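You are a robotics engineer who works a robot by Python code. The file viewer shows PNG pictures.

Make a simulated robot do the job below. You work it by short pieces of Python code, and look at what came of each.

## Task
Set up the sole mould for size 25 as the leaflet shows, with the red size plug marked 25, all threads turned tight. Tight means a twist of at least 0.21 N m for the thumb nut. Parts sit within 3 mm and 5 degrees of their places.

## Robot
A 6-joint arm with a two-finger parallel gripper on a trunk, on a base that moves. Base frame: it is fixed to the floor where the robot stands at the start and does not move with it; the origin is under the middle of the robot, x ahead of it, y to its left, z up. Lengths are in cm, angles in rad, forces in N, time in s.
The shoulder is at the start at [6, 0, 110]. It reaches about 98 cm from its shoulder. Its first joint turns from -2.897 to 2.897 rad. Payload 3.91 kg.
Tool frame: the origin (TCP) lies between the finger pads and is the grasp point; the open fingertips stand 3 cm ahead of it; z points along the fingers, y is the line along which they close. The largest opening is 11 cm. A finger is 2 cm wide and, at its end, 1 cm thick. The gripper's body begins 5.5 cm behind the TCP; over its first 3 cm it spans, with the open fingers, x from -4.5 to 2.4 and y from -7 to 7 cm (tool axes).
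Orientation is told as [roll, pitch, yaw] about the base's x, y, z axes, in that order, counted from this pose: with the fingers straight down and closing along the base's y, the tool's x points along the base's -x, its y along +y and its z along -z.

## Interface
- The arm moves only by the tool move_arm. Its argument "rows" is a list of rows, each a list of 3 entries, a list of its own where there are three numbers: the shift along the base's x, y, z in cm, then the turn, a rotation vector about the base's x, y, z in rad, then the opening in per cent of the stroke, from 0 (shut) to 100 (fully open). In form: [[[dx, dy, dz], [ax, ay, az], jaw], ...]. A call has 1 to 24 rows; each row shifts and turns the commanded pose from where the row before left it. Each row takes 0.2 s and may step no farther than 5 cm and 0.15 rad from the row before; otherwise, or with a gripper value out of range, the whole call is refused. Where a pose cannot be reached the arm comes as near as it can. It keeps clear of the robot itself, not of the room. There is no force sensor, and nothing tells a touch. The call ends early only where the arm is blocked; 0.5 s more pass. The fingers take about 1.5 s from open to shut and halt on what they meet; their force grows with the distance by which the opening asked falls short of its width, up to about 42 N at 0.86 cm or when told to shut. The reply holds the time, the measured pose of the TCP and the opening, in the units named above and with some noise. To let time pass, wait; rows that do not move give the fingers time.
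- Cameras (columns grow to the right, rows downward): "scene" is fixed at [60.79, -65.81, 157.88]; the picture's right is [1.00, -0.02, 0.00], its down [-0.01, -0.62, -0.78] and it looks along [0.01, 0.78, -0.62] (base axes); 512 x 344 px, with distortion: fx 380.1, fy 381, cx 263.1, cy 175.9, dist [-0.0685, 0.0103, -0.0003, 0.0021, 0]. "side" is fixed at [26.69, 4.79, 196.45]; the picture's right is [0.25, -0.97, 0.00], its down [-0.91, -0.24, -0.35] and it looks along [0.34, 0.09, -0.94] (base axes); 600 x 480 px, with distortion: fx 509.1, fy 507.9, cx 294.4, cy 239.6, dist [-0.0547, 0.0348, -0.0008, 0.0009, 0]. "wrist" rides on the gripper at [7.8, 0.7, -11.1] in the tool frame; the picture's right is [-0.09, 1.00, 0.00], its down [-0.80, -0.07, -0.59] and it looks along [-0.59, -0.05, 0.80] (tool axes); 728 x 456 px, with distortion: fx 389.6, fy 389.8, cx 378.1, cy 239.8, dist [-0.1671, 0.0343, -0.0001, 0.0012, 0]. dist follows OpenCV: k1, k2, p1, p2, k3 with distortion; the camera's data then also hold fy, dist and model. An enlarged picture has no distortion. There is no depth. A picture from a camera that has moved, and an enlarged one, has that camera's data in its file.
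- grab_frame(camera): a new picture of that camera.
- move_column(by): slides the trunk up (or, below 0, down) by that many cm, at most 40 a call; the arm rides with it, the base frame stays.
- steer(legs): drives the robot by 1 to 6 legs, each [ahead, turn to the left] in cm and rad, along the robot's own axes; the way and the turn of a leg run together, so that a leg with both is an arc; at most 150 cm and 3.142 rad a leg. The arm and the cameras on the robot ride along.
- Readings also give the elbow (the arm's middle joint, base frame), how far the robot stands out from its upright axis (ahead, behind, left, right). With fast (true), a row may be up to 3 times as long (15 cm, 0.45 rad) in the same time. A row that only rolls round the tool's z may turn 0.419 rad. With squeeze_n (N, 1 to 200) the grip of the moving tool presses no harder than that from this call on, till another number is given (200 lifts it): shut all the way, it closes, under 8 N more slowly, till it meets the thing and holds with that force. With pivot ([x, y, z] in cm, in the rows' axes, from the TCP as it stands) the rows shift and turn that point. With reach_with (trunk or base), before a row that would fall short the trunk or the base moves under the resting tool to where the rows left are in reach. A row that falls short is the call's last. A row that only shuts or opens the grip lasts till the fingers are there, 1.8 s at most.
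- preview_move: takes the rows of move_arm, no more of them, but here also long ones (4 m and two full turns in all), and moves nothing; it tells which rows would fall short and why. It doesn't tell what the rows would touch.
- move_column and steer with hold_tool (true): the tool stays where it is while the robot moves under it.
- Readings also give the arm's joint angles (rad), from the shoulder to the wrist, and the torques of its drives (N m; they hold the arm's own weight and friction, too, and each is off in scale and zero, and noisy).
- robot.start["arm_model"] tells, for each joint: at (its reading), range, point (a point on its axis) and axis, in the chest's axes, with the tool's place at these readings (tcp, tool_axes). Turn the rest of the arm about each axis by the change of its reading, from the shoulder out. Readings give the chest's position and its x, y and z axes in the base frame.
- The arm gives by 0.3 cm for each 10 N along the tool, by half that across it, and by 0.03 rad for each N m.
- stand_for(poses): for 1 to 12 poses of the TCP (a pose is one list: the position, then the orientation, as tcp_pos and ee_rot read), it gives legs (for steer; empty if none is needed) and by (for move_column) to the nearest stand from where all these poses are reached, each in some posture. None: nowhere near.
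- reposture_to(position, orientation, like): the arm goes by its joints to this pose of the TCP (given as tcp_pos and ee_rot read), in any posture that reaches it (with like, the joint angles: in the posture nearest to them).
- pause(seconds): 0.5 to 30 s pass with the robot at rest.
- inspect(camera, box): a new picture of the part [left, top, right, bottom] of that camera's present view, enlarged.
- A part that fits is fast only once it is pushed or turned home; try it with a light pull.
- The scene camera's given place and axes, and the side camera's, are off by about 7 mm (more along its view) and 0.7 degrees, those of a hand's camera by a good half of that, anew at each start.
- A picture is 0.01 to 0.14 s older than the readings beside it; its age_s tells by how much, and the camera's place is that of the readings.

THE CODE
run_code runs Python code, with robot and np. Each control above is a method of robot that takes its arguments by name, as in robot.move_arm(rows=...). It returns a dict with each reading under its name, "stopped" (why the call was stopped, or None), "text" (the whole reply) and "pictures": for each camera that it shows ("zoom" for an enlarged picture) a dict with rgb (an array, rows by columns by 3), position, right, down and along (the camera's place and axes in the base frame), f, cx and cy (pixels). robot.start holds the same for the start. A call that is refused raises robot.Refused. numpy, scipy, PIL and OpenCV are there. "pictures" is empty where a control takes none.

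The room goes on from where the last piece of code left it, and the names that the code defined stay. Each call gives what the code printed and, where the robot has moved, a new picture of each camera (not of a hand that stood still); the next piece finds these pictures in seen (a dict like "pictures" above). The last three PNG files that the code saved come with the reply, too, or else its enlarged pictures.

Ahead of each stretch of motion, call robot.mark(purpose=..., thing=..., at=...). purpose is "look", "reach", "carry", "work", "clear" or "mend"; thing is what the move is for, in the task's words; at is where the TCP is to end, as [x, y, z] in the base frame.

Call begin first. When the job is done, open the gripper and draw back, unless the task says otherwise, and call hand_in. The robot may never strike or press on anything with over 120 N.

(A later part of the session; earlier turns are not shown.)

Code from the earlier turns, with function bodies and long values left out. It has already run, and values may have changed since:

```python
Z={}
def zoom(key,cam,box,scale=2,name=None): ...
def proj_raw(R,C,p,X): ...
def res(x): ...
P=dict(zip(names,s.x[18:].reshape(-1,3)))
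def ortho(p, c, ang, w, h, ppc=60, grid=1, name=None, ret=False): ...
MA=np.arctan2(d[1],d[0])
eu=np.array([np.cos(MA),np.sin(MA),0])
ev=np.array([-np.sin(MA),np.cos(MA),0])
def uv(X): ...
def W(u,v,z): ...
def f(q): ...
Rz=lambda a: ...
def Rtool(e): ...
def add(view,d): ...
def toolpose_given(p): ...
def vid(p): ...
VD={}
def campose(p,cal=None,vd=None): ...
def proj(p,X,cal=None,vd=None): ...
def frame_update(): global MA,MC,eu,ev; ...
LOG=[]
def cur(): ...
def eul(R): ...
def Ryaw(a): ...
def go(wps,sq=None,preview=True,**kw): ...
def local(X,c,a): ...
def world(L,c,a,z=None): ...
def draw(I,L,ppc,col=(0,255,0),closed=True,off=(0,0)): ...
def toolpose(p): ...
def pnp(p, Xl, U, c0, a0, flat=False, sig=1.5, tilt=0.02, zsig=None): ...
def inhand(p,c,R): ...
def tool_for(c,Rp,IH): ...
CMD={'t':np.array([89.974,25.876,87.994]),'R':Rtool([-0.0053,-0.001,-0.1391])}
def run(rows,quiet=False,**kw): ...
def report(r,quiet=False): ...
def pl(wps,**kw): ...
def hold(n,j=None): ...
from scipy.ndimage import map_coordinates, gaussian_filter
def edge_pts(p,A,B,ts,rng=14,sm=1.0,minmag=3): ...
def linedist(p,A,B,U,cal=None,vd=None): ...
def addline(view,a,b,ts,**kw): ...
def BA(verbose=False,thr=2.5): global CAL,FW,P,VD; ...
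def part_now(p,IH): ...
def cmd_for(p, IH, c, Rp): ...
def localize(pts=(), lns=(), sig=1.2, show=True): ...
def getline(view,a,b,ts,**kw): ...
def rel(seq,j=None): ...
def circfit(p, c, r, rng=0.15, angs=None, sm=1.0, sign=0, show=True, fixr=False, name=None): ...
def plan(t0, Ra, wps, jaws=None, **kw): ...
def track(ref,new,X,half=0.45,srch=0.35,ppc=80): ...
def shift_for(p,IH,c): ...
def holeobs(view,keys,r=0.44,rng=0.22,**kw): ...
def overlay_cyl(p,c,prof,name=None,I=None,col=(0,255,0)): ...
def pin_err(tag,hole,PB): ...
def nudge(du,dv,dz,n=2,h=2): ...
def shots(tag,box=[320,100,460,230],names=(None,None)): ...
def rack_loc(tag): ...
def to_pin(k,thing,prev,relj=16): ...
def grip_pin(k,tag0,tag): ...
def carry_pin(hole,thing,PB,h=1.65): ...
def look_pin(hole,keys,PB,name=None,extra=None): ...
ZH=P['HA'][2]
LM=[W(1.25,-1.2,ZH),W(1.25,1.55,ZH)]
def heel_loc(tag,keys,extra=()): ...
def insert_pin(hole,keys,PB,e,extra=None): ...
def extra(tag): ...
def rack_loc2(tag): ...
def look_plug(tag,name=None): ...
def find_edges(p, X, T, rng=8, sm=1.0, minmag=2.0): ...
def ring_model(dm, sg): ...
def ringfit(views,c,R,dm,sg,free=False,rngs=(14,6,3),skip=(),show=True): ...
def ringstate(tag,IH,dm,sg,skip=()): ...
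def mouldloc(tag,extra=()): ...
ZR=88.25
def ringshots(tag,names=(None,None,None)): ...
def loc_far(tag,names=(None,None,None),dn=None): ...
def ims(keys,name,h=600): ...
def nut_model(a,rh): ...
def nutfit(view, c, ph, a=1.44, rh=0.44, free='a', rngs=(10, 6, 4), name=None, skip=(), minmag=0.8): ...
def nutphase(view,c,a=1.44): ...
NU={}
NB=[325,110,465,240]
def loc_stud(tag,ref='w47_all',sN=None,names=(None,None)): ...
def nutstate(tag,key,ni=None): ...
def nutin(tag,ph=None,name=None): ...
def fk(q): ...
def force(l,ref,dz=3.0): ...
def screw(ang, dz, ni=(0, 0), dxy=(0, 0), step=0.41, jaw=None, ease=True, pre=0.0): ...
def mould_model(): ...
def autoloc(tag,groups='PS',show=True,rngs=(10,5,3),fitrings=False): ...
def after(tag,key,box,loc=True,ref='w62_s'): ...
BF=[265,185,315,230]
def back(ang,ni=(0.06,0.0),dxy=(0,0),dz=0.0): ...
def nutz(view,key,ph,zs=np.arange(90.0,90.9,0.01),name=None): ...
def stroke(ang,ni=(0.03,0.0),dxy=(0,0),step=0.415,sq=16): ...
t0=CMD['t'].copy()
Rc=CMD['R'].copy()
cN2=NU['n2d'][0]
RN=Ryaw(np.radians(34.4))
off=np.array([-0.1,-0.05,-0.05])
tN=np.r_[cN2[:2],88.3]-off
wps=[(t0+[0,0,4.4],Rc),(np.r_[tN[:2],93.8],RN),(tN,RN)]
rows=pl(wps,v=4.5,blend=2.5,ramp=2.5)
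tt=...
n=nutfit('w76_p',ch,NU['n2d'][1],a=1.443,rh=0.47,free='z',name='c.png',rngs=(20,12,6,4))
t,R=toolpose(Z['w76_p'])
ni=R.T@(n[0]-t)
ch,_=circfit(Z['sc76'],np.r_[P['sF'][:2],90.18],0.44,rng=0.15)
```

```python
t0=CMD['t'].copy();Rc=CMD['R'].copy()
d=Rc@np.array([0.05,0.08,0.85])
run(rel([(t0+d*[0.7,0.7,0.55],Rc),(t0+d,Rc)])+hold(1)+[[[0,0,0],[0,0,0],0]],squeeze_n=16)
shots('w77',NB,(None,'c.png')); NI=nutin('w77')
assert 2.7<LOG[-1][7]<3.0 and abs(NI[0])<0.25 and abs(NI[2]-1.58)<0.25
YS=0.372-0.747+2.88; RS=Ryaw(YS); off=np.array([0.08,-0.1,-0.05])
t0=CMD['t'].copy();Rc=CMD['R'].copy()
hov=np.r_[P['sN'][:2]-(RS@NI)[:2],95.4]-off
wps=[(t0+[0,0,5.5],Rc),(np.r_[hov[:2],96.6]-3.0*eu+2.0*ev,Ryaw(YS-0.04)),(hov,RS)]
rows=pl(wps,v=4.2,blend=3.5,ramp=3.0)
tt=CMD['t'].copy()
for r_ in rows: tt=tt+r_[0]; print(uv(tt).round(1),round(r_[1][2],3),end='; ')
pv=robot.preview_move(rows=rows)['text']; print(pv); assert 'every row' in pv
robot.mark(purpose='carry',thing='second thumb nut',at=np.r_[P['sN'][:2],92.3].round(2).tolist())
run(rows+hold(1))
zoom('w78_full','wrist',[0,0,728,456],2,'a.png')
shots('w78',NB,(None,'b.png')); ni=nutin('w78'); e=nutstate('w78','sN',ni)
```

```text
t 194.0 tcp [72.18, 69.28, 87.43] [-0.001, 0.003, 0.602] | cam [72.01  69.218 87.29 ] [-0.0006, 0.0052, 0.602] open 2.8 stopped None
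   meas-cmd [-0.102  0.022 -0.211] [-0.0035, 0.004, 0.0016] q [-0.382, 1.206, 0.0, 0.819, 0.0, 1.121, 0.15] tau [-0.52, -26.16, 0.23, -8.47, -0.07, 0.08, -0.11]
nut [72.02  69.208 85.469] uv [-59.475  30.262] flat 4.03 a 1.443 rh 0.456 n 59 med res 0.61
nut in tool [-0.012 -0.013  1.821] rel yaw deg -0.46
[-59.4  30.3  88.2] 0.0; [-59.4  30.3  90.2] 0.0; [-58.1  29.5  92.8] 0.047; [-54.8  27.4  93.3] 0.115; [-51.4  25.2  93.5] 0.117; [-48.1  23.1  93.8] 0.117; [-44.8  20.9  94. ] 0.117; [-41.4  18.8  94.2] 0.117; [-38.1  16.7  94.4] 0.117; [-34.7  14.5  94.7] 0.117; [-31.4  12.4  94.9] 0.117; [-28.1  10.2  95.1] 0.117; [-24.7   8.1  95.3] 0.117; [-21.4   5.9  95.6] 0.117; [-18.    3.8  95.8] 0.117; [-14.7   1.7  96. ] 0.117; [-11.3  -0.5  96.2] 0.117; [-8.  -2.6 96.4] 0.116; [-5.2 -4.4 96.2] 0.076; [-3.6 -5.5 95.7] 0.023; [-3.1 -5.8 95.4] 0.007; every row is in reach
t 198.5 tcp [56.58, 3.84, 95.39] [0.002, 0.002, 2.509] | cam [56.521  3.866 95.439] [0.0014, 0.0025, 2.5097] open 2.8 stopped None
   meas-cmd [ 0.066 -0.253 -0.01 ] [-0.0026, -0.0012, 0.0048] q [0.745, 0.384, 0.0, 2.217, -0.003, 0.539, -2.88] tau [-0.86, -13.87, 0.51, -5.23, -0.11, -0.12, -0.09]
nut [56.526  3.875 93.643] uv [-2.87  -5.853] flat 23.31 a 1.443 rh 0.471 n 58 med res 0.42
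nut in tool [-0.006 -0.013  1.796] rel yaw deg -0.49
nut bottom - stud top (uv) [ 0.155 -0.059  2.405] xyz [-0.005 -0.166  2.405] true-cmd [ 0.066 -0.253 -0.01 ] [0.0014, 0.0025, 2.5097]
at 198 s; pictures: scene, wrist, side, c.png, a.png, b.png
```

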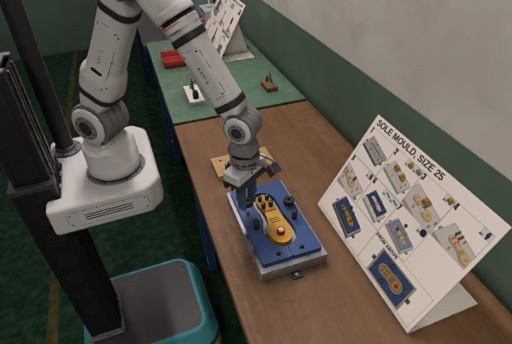

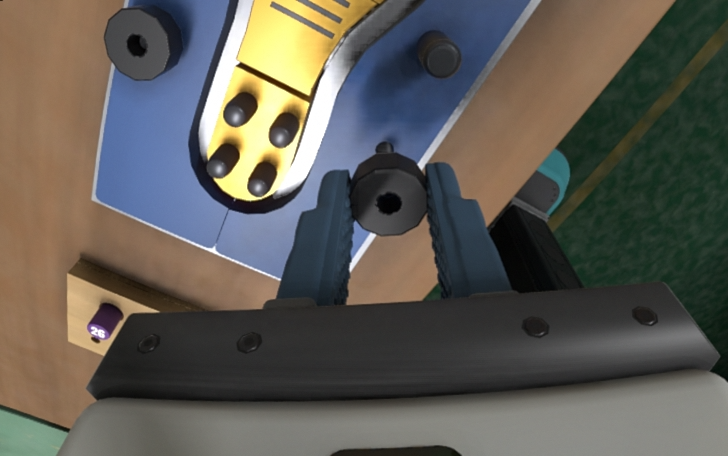

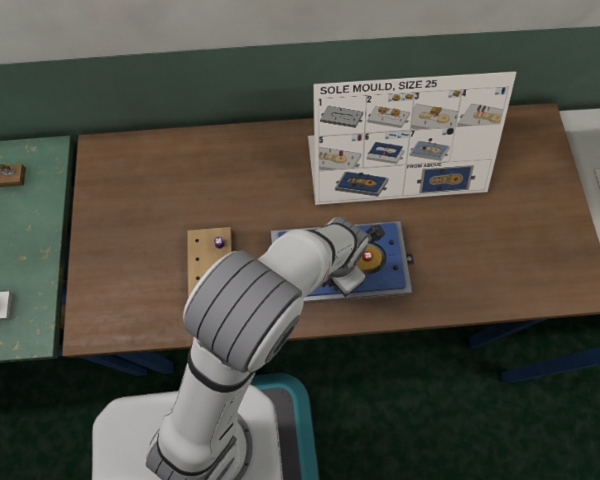

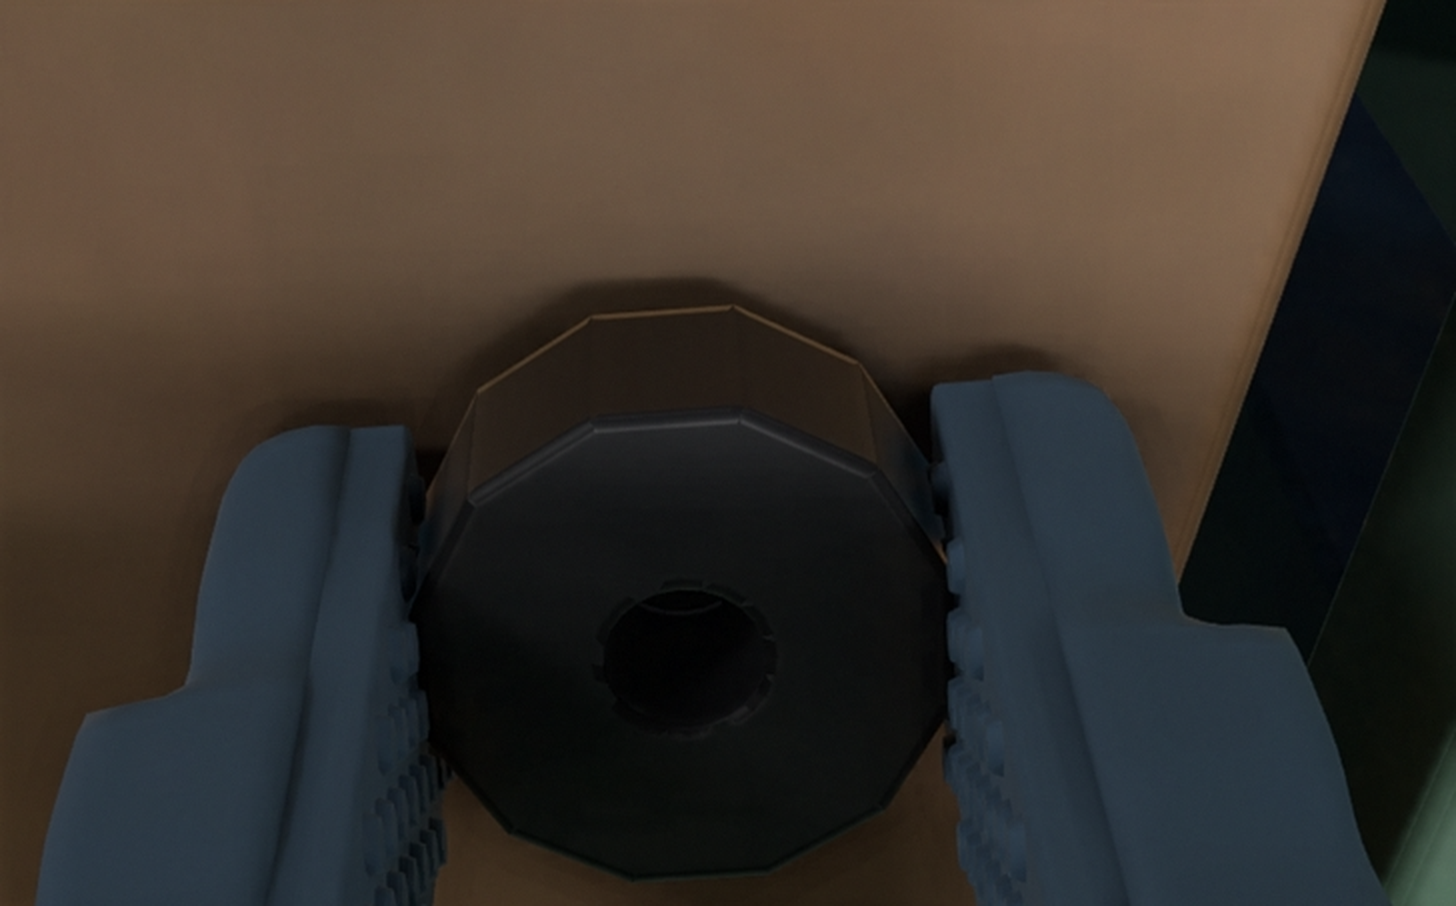

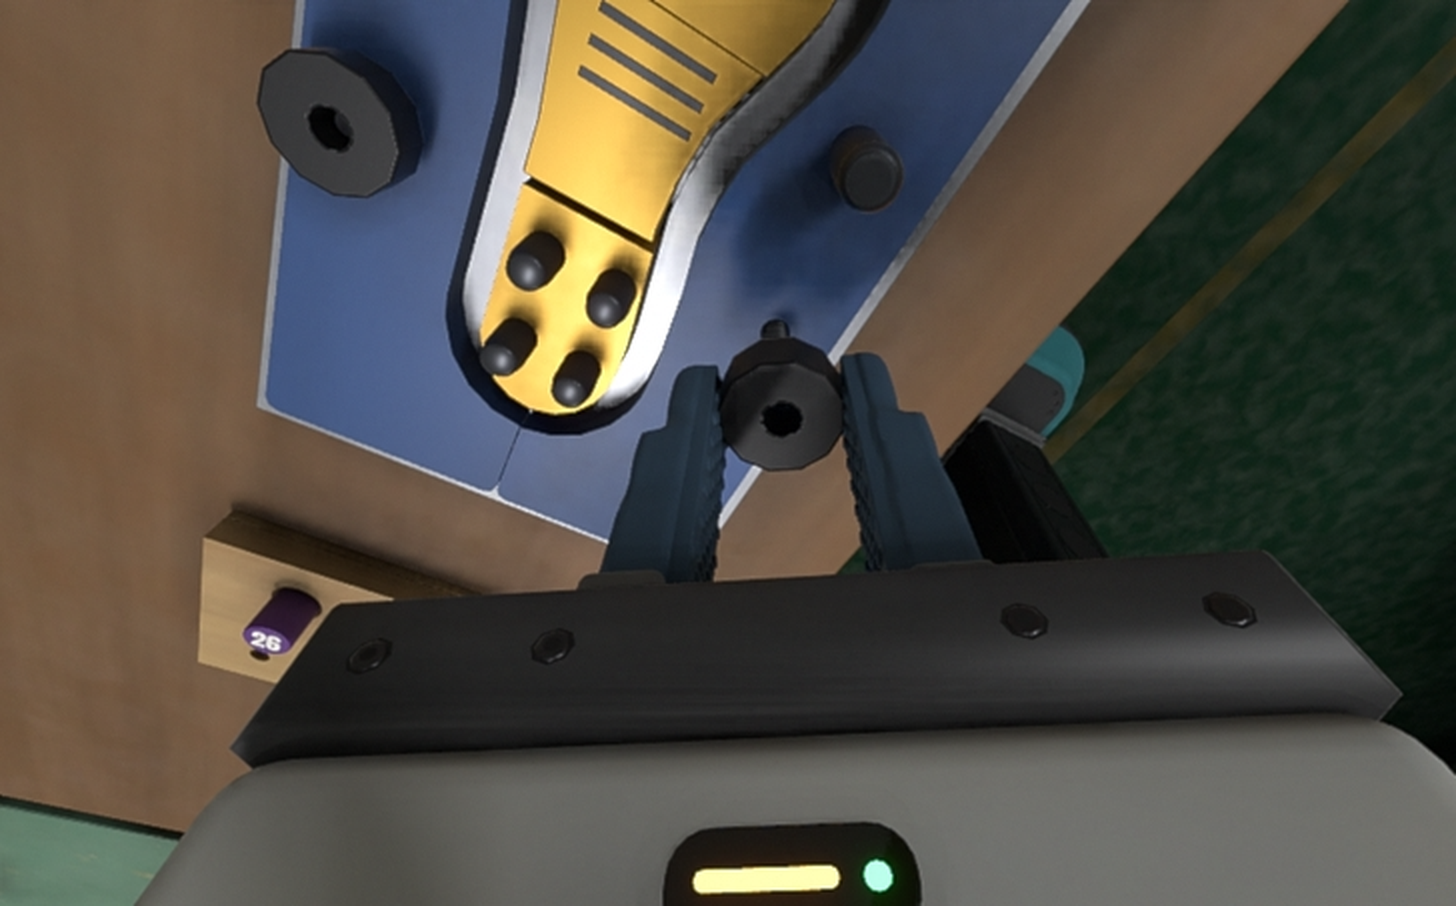

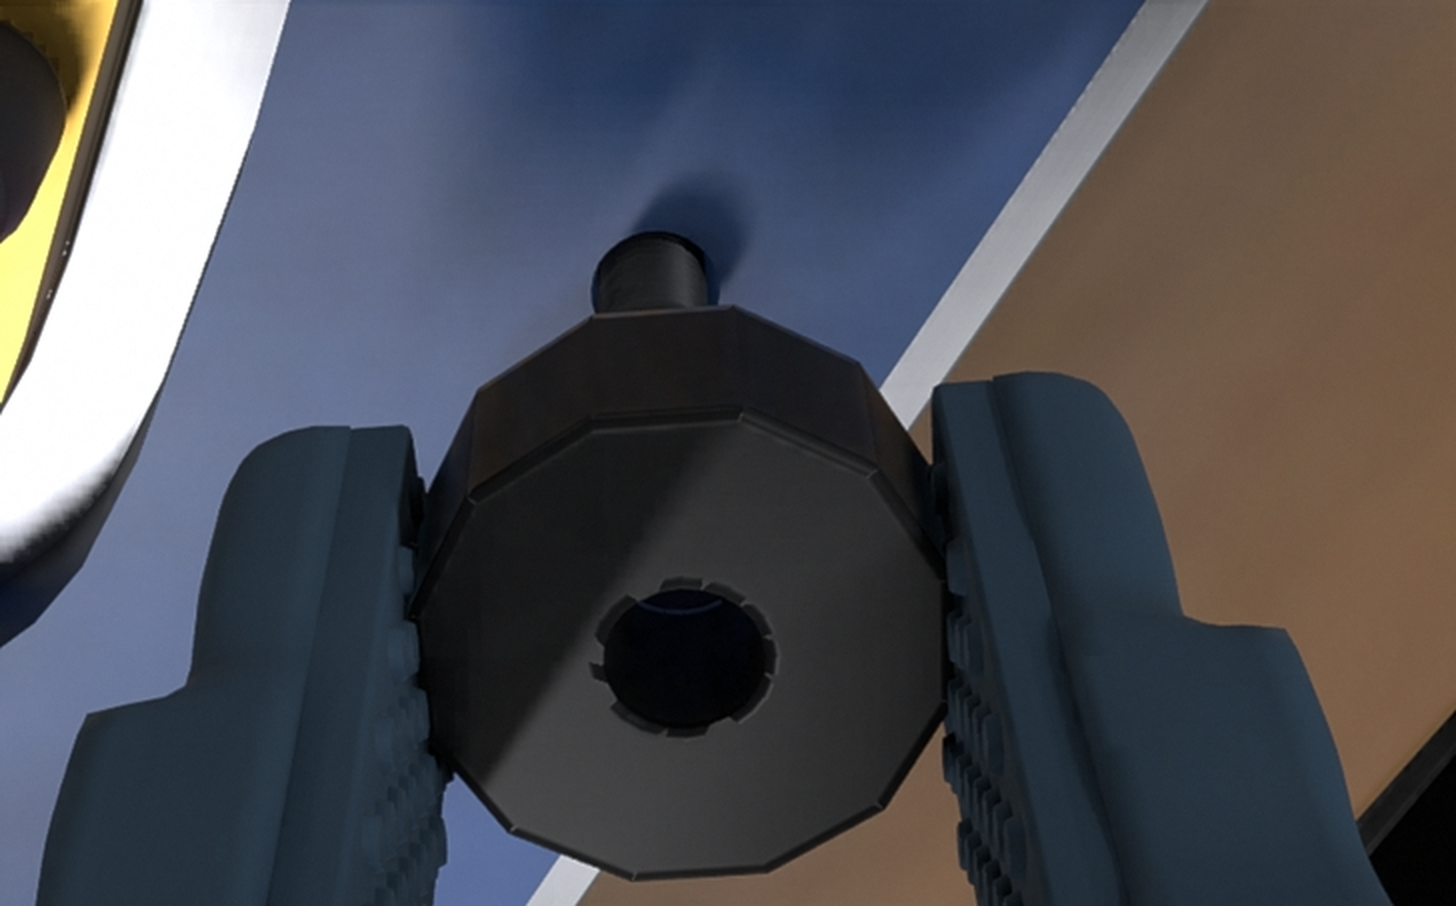

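```python
def nutreg(new,ref='w62_p',ni0=np.array([0.028,-0.007,1.587]),guess=(0.1,0,0.05)):
    # shift of the nut in the tool frame, by matching edge images of its top face
    def E(k):
        g=gaussian_filter(np.log(Z[k]['rgb'].astype(float).mean(2)+8),1.2); return np.sqrt(np.hypot(*np.gradient(g)))
    A,B=E(ref),E(new); xs,ys=np.meshgrid(np.arange(-1.6,1.6,0.02),np.arange(-1.3,1.3,0.02)); r=np.hypot(xs,ys); m=((r>1.3)&(r<1.5))|((r>0.38)&(r<0.55))
    X=np.stack([xs[m],ys[m],0*xs[m]],1)+ni0
    def samp(k,I,X):
        q=dict(Z[k]);q['scale']=1;t,R=toolpose(Z[k]);u=proj(q,t+X@R.T);return map_coordinates(I,[u[:,1],u[:,0]],order=1)
    a=samp(ref,A,X)
    from scipy.optimize import minimize
    def f(x): 
        b=samp(new,B,(X-ni0)@Rz(x[3]).T+ni0+x[:3]); return -np.corrcoef(a,b)[0,1]
    x0=np.r_[guess,0]; s=minimize(f,x0,method='Nelder-Mead',options=dict(initial_simplex=x0+np.r_[np.zeros((1,4)),np.diag([.02,.02,.03,.01])],xatol=1e-3,fatol=1e-5))
    print('reg',(ni0+s.x[:3]).round(3),round(s.x[3],3),round(-s.fun,2)); return ni0+s.x[:3]
NI=nutreg('w78_p',guess=(0.095,0,0.07))
def loc_near(tag,ref,names=(None,None),lm=(0,1)):
    zoom(tag+'_s','wrist',[230,0,400,110],2,names[0]); zoom(tag+'_e','wrist',[50,110,300,290],2,names[1])
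    L=getline(tag+'_all','cNL','cNR',np.linspace(0.42,0.7,12),rng=5)+getline(tag+'_e','cFL','cNL',np.linspace(0.05,0.6,10),rng=7)+getline(tag+'_e','cFL','cFR',np.linspace(0.02,0.18,8),rng=7)
    pts=[track(ref,tag+'_s',LM[i],half=0.35,srch=0.3) for i in lm]
    return pts,L
pts,L=loc_near('w78','w62_s',('a.png','b.png'))
localize(pts,L); e=nutstate('w78','sN')
overlay_cyl(Z['w78_p'],P['sN'],[(0.4,ZR),(0.4,89.1)],'c.png')
```

```text
reg [ 0.19  -0.007  1.528] 0.006 0.85
w78_all cNL cNR 12 / 12 [2.1 2.2 2.5 3.1]
w78_e cFL cNL 10 / 10 [5.9 5.6 5.5 5.5]
w78_e cFL cFR 8 / 8 [4.6 5.  4.6 5. ]
track 0.91 -0.091 -0.046 [930.7 223.1]
track 0.2 -0.084 -0.294 [515.  -44.4]
view delta [0.203 0.142 0.275] [-0.0125, 0.0002, 0.0072] res [ 15.2  13.3 -19.1 -11.1   0.8   0.3   0.1  -0.1   1.8   1.1   0.7   0.4   1.2  -0.3  -3.5  -5.3]
nut bottom - stud top (uv) [0.45  0.175 2.889] xyz [ 0.313 -0.368  2.889] true-cmd [ 0.23  -0.294  0.203] [0.0116, 0.0097, 2.5171]
at 198 s; pictures: a.png, b.png, c.png
```

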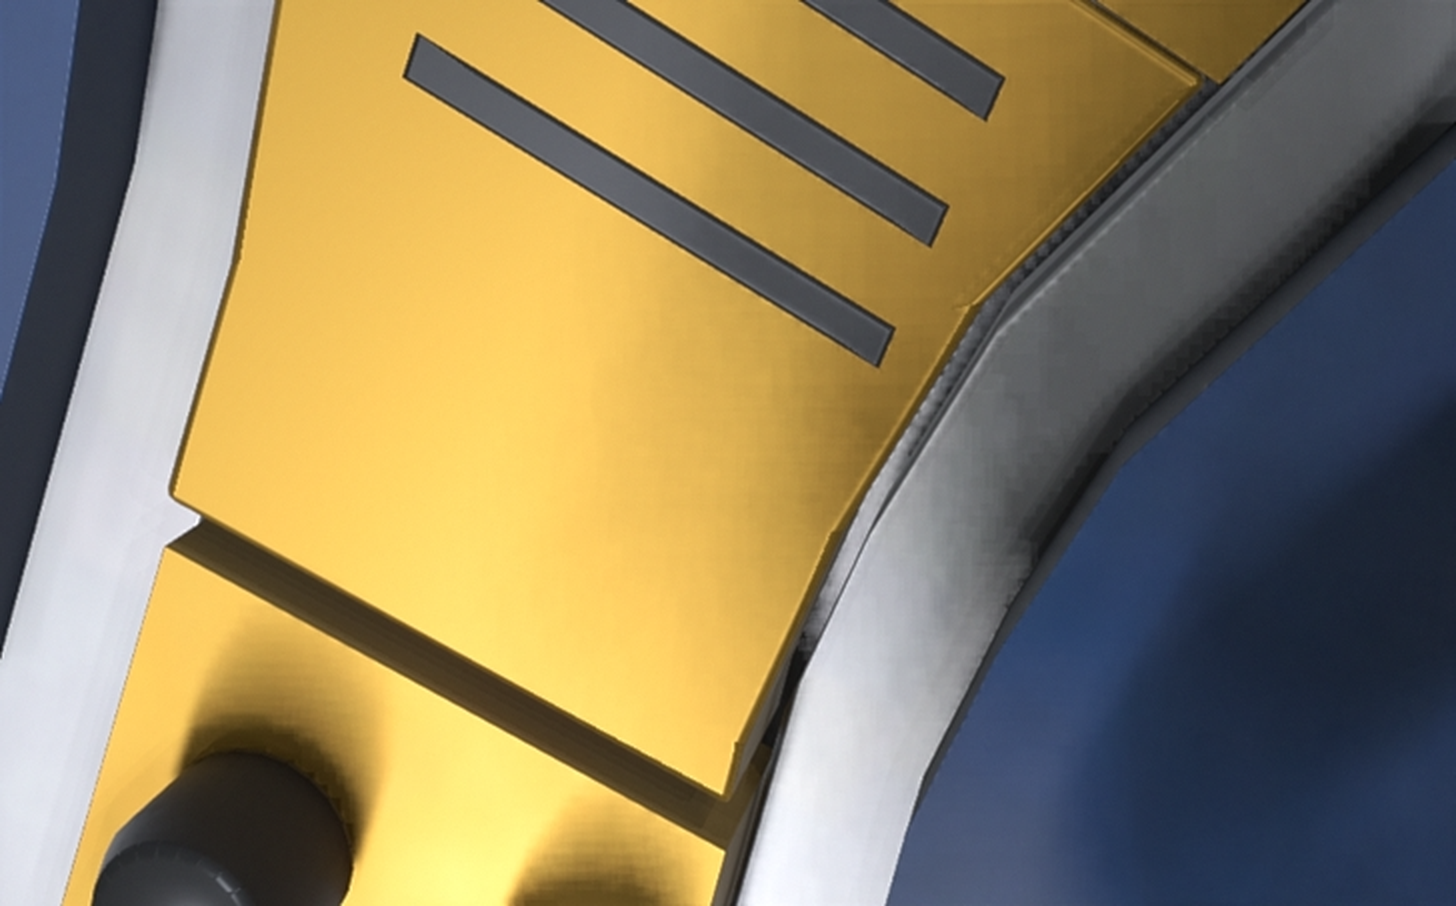

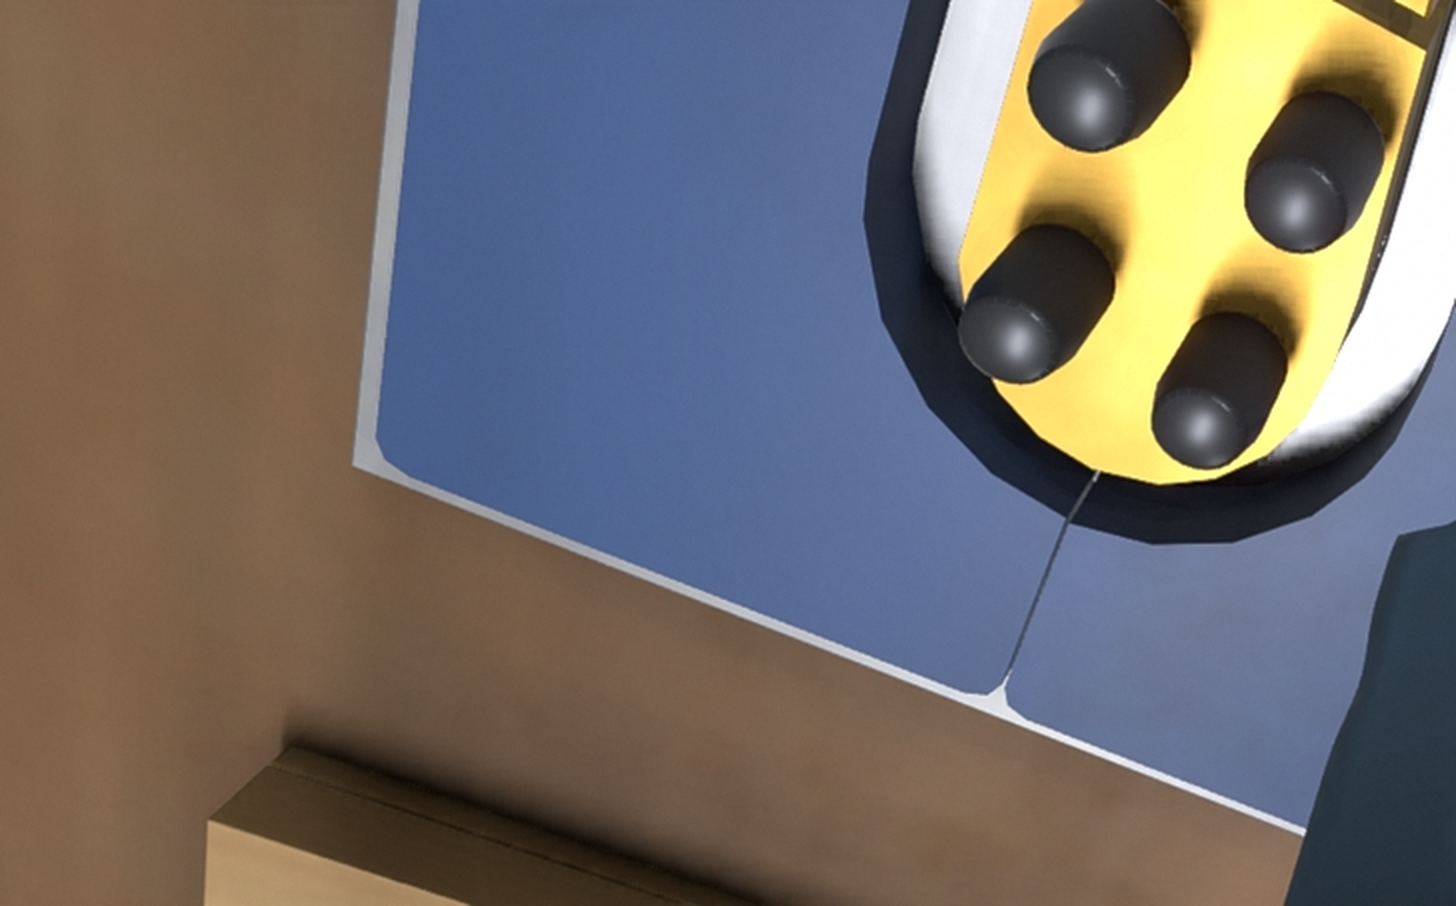

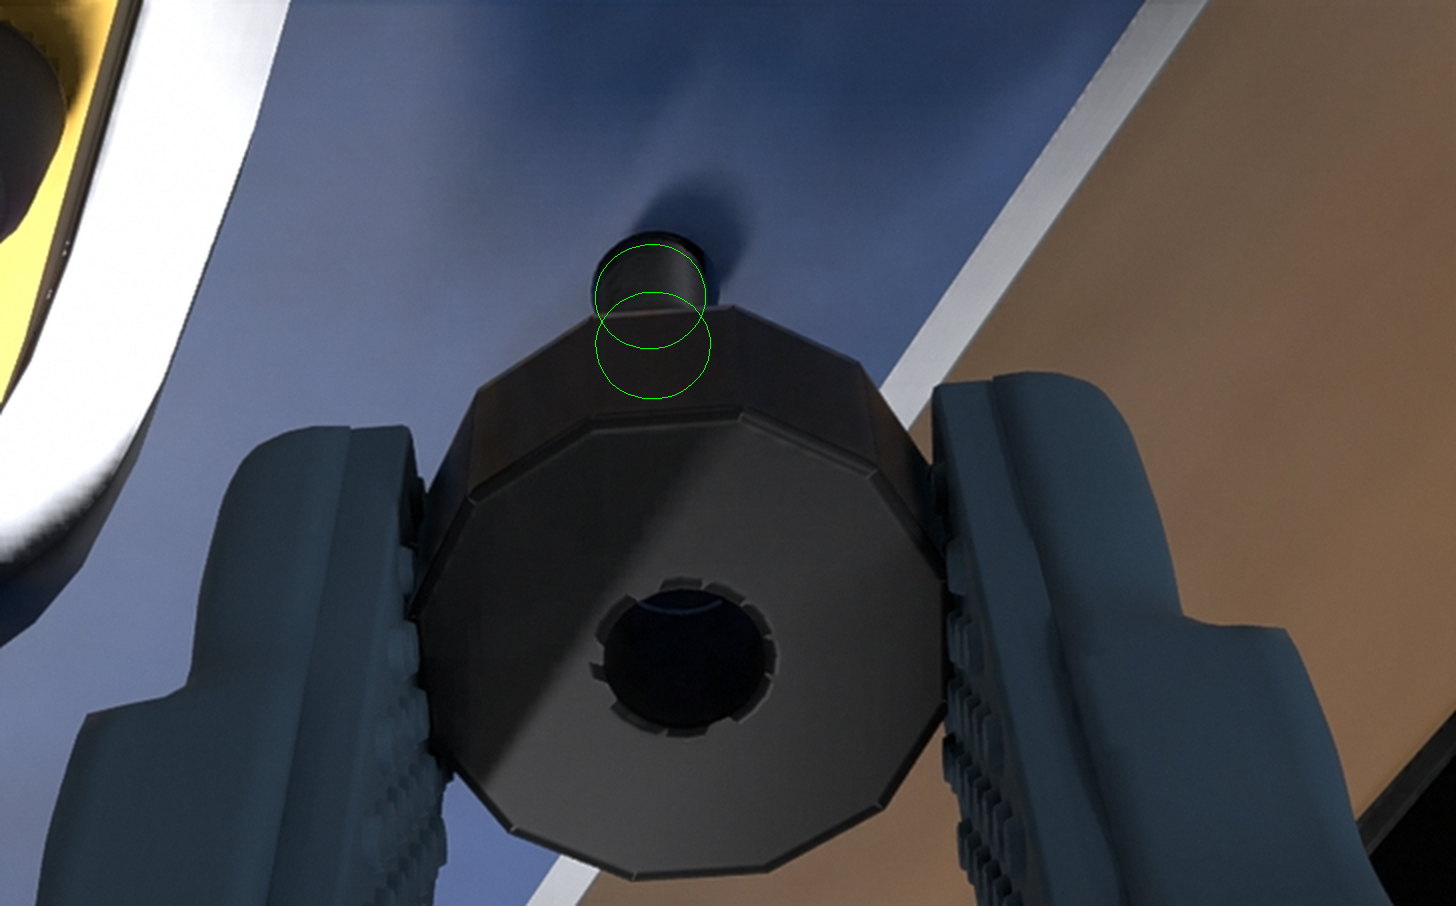

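```python
NI=np.array([0.14,-0.007,1.58])
LM=list(LM)+[W(0.548,1.54,ZH),W(0.548,-1.21,ZH)]
VD.pop(vid(Z['w78_p']))
pts,L=loc_near('w78','w62_s',lm=(0,3))
pts.append(track('w62_s','w78_all',LM[2],half=0.35,srch=0.3))
localize(pts,L); e=nutstate('w78','sN')
overlay_cyl(Z['w78_p'],P['sN'],[(0.4,ZR),(0.4,89.1)],'c.png')
BN=[228,190,278,235]
zoom('sc78','scene',BN,2,'b.png')
```

```text
w78_all cNL cNR 12 / 12 [2.1 2.2 2.5 3.1]
w78_e cFL cNL 10 / 10 [5.9 5.6 5.5 5.5]
w78_e cFL cFR 8 / 8 [4.6 5.  4.6 5. ]
track 0.91 -0.091 -0.046 [930.7 223.1]
track 0.87 -0.091 -0.044 [877.4 343.1]
track 0.98 -0.086 -0.036 [438.8  67.4]
view delta [ 0.054 -0.063 -0.004] [-0.0004, -0.0009, -0.0006] res [-0.2 -0.3  0.2  0.   0.4  0.7 -0.3 -0.3 -0.   0.4  0.1 -0.   0.1  0.3  0.2  0.4 -0.1  0.1]
nut bottom - stud top (uv) [0.363 0.064 2.61 ] xyz [ 0.18  -0.322  2.61 ] true-cmd [ 0.134 -0.317 -0.022] [0.0012, 0.0035, 2.5092]
at 198 s; pictures: c.png, b.png
```

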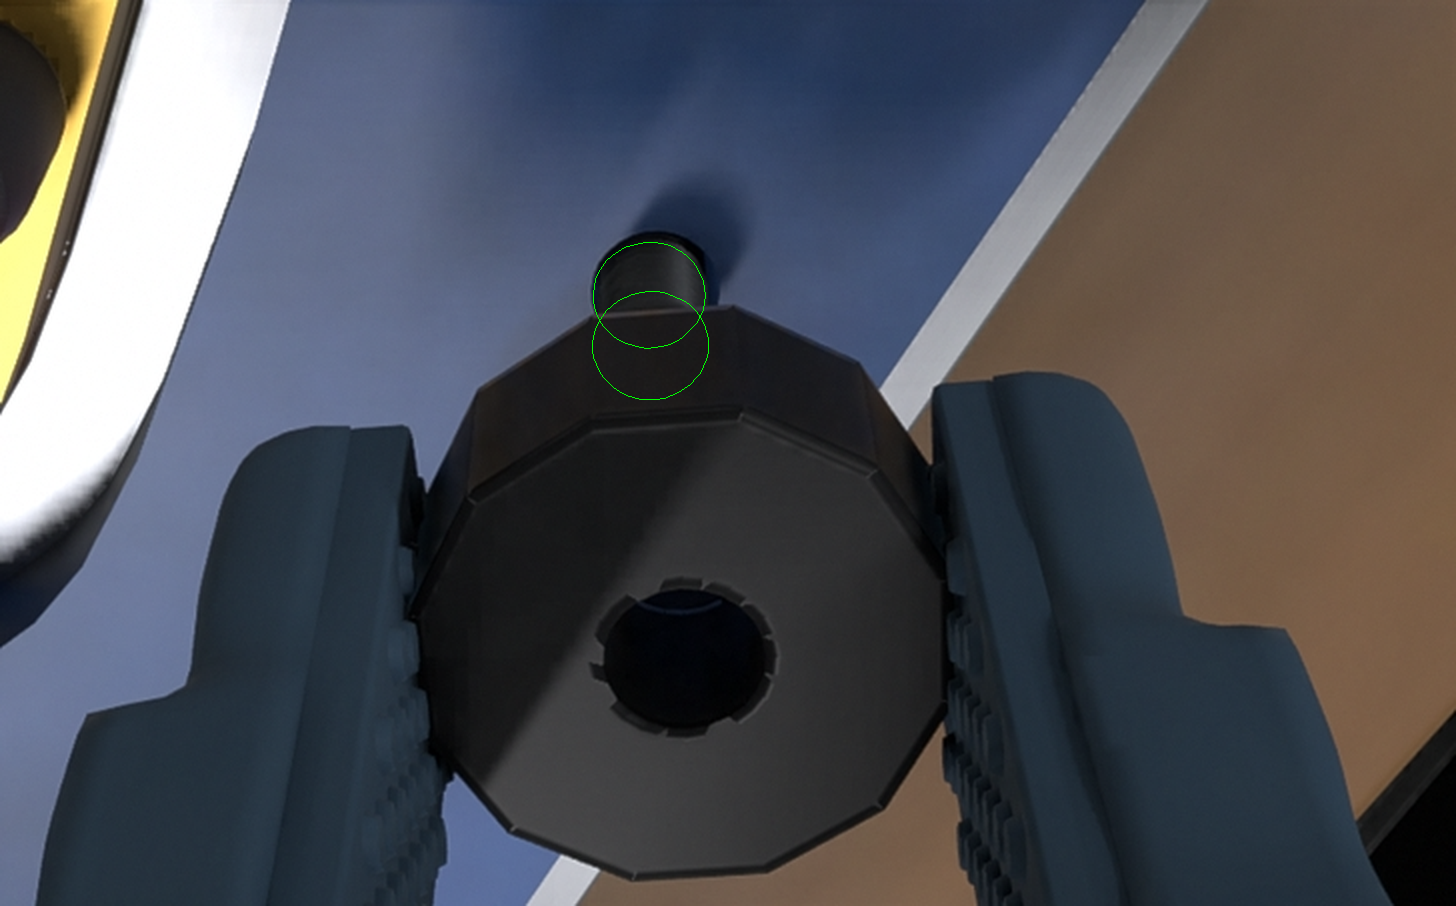

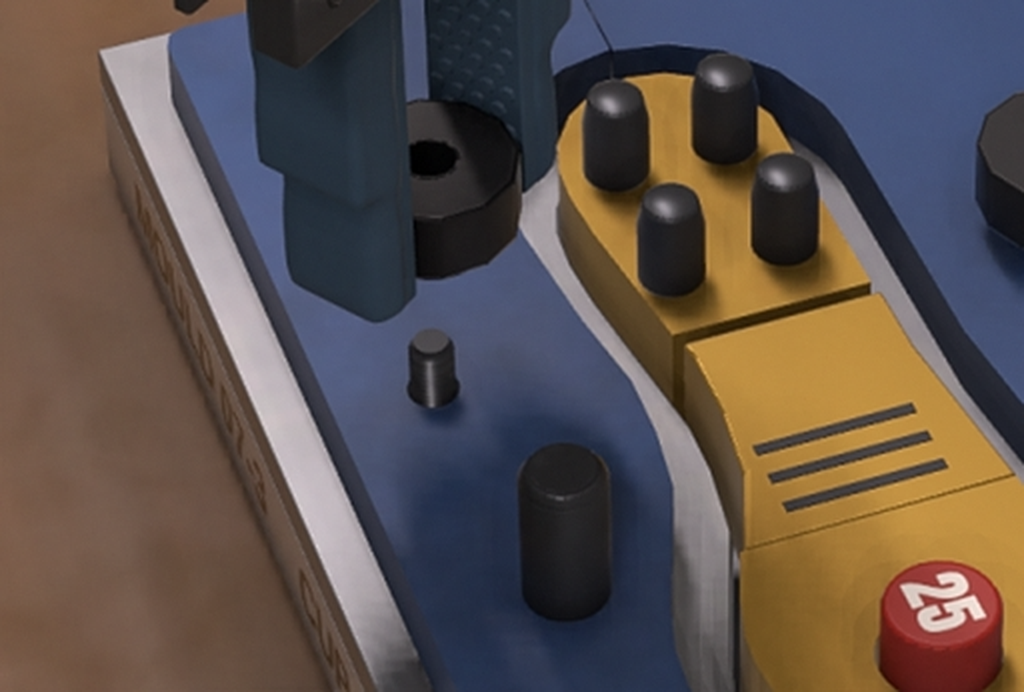

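```python
t,R=toolpose(Z['w78_p']); print(proj(Z['sc78'],t+R@NI),proj(Z['sc78'],P['sN']))
ch,_=circfit(Z['sc78'],t+R@NI,0.44,rng=0.15,angs=np.radians(np.arange(-130,130,5))); print(ch-(t+R@NI))
REF=LOG[-1]
t0=CMD['t'].copy();Rc=CMD['R'].copy()
# expected true-commanded after a descent: about (0.08,-0.16)
d=np.r_[-(e[:2]-((t-t0)[:2]-np.array([0.08,-0.17]))),0]; print(d)
seq=[(t0+d*f+[0,0,-z],Rc) for f,z in ((0.5,0.45),(0.9,1.15),(1,1.7),(1,2.0),(1,2.1))]
run(rel(seq)+hold(1)); REF=LOG[-1]
shots('w79',NB)
zoom('sc79','scene',BN,2,'b.png')
pts,L=loc_near('w79','w78_s',('a.png',None),lm=(0,3))
localize(pts,L); e=nutstate('w79','sN')
t,R=toolpose(Z['w79_p']); ch,_=circfit(Z['sc79'],t+R@NI,0.44,rng=0.15,angs=np.radians(np.arange(-130,130,5))); print(ch-(t+R@NI))
```

```text
[[430.34  156.104]] [[430.136 339.75 ]]
circle [56.689  3.658 93.848] uv [-2.611 -5.77 ] r 0.451 inl 29 / 52
[-0.019 -0.063  0.   ]
[-0.126  0.175  0.   ]
t 199.7 tcp [56.45, 4.18, 93.3] [0.002, 0.002, 2.509] | cam [56.474  4.143 93.356] [0.0032, 0.0041, 2.5075] open 2.8 stopped None
   meas-cmd [ 0.145 -0.151  0.007] [-0.005, -0.0013, 0.0025] q [0.742, 0.428, 0.0, 2.231, -0.005, 0.483, -2.875] tau [0.08, -13.37, 0.19, -4.99, -0.03, -0.14, -0.17]
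w79_all cNL cNR 11 / 11 [-4.  -3.9 -3.9 -3.9]
w79_e cFL cNL 10 / 10 [0.4 1.1 1.5 1.5]
w79_e cFL cFR 8 / 8 [10.9 11.  10.4 10.6]
track 0.98 -0.08 0.054 [907.5 210. ]
track 0.95 -0.077 0.057 [848.2 346.1]
view delta [-0.089 -0.125  0.08 ] [0.0013, -0.0036, -0.0054] res [ 0.5  0.5  1.7  1.  -1.3 -0.4  1.   2.2 -0.4  0.5  1.2  1.5  0.4  0.9  0.9  1.5]
nut bottom - stud top (uv) [0.077 0.03  0.605] xyz [ 0.054 -0.063  0.605] true-cmd [ 0.125 -0.23   0.073] [0.0, 0.0062, 2.502]
circle [56.561  3.877 91.843] uv [-2.861 -5.82 ] r 0.444 inl 23 / 52
[-0.017 -0.103  0.   ]
at 200 s; pictures: scene, wrist, side, b.png, a.png
```

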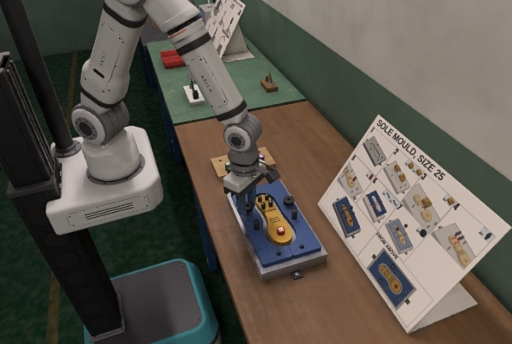

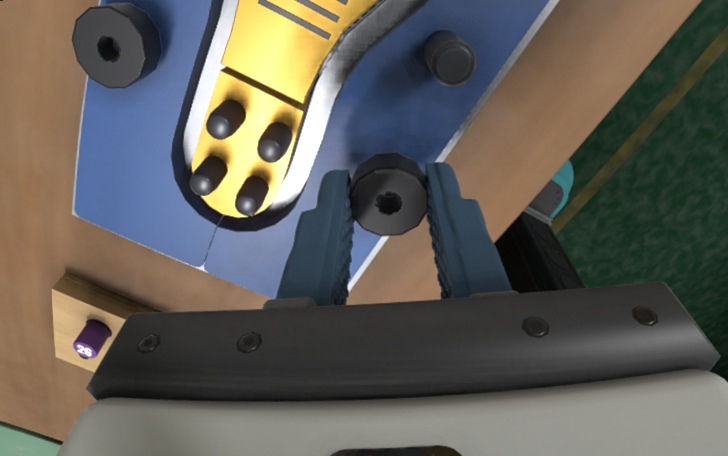

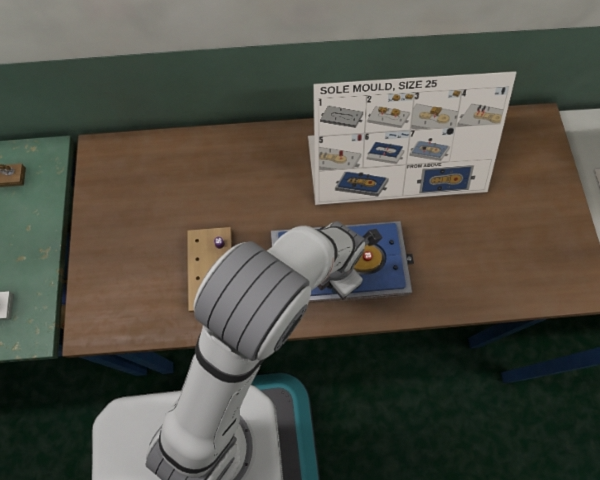

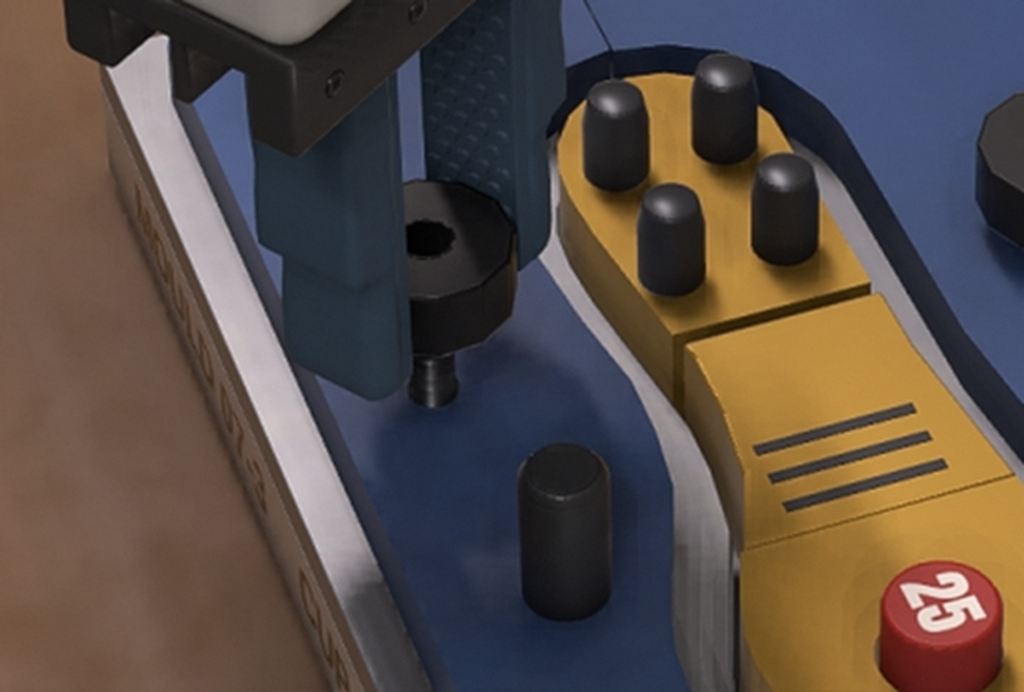

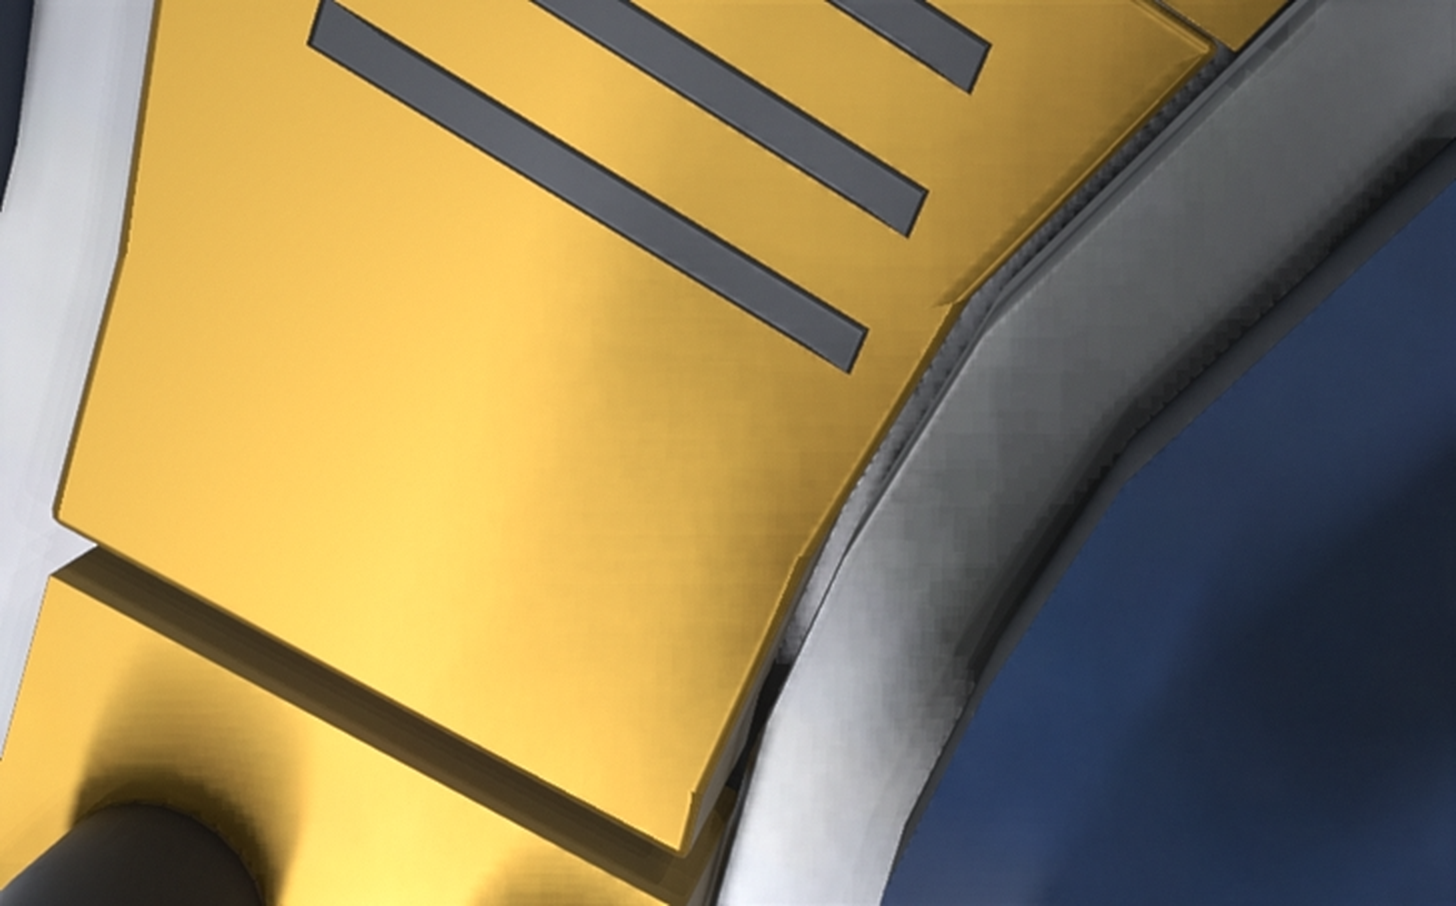

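```python
def loc_near2(tag):
    VD.pop(vid(Z[tag+'_p']),None)
    if tag+'_s' not in Z: zoom(tag+'_s','wrist',[230,0,400,110],2)
    if tag+'_e' not in Z: zoom(tag+'_e','wrist',[50,110,300,290],2)
    pts=[track('w78_s',tag+'_s',LM[i],half=0.35,srch=0.3) for i in (0,3)]
    pts.append(track('w78_all',tag+'_all',W(2.22,-5.17,90.9),half=0.7,srch=0.3))
    pts.append(track('w78_e',tag+'_e',W(-10.2,0,ZR),half=0.5,srch=0.3))
    pts.append(track('w78_all',tag+'_all',W(-3.25,1.9,ZH),half=0.3,srch=0.3))
    localize(pts,[],sig=1.5)
loc_near2('w79'); e=nutstate('w79','sN')
t,R=toolpose(Z['w79_p']); ch,_=circfit(Z['sc79'],t+R@NI,0.44,rng=0.15,angs=np.radians(np.arange(-130,130,5))); print(ch-(t+R@NI))
```

```text
track 0.98 -0.08 0.054 [907.5 210. ]
track 0.95 -0.077 0.057 [848.2 346.1]
track 0.91 -0.091 0.067 [919.7 247.8]
track 1.0 -0.028 0.056 [1006.7  600.3]
track 0.99 -0.098 0.043 [300.1 305.1]
view delta [-0.018 -0.097  0.046] [-0.0001, 0.0005, 0.0002] res [-0.1 -0.   0.2  0.3  0.3 -0.6 -0.2  1.3  0.3 -2. ]
nut bottom - stud top (uv) [0.096 0.006 0.587] xyz [ 0.037 -0.089  0.587] true-cmd [ 0.122 -0.251  0.055] [0.0036, 0.0038, 2.5076]
circle [56.56   3.895 91.825] uv [-2.878 -5.814] r 0.447 inl 24 / 52
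[-0.009 -0.062  0.   ]
at 200 s; pictures: none, as the robot has not moved
```

```python
t0=CMD['t'].copy();Rc=CMD['R'].copy()
d=np.array([-0.02,0.08,0])
seq=[(t0+d+[0,0,-z],Rc) for z in (0.25,0.52,0.74,0.93,1.08)]
run(rel(seq)+hold(1)); print(force(LOG[-1],REF))
shots('w80',NB,(None,'c.png'))
zoom('sc80','scene',BN,2,'b.png')
loc_near2('w80'); ni=nutreg('w80_p',ref='w78_p',ni0=NI,guess=(0,0,0)); e=nutstate('w80','sN',ni)
print('z',nutz('sc80','sN',eul(CMD['R'])[2]%(np.pi/6),zs=np.arange(90.4,91.5,0.01)))
```

```text
t 201.0 tcp [56.36, 4.26, 92.29] [0.001, 0.002, 2.508] | cam [56.367  4.134 92.34 ] [0.0025, 0.0037, 2.5071] open 2.77 stopped None
   meas-cmd [ 0.058 -0.24   0.07 ] [-0.0042, -0.0014, 0.0022] q [0.74, 0.45, 0.0, 2.234, -0.005, 0.454, -2.871] tau [-1.16, -13.58, 0.53, -5.36, -0.03, -0.25, -0.06]
(array([-0.985, -1.233, -0.387]), array([-0.63,  0.05, -0.03, -0.15,  0.  ]))
track 0.97 -0.04 -0.032 [891.  217.1]
track 0.94 -0.039 -0.03 [828.1 362.5]
track 0.9 -0.045 -0.036 [937.8 260.7]
track 1.0 -0.037 -0.028 [973.6 651.3]
track 0.99 -0.108 -0.029 [273.6 321.4]
view delta [ 0.042 -0.027 -0.015] [0.0, -0.0, -0.0003] res [-0.5  0.2 -0.   0.7  0.2 -0.5  0.   1.2  1.1 -3.9]
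reg [ 0.152 -0.003  1.625] 0.018 0.91
nut bottom - stud top (uv) [ 0.03  -0.004 -0.538] xyz [ 0.006 -0.029 -0.538] true-cmd [ 0.102 -0.265  0.055] [0.0025, 0.0036, 2.5068]
z 90.66
at 201 s; pictures: scene, wrist, side, c.png, b.png
```

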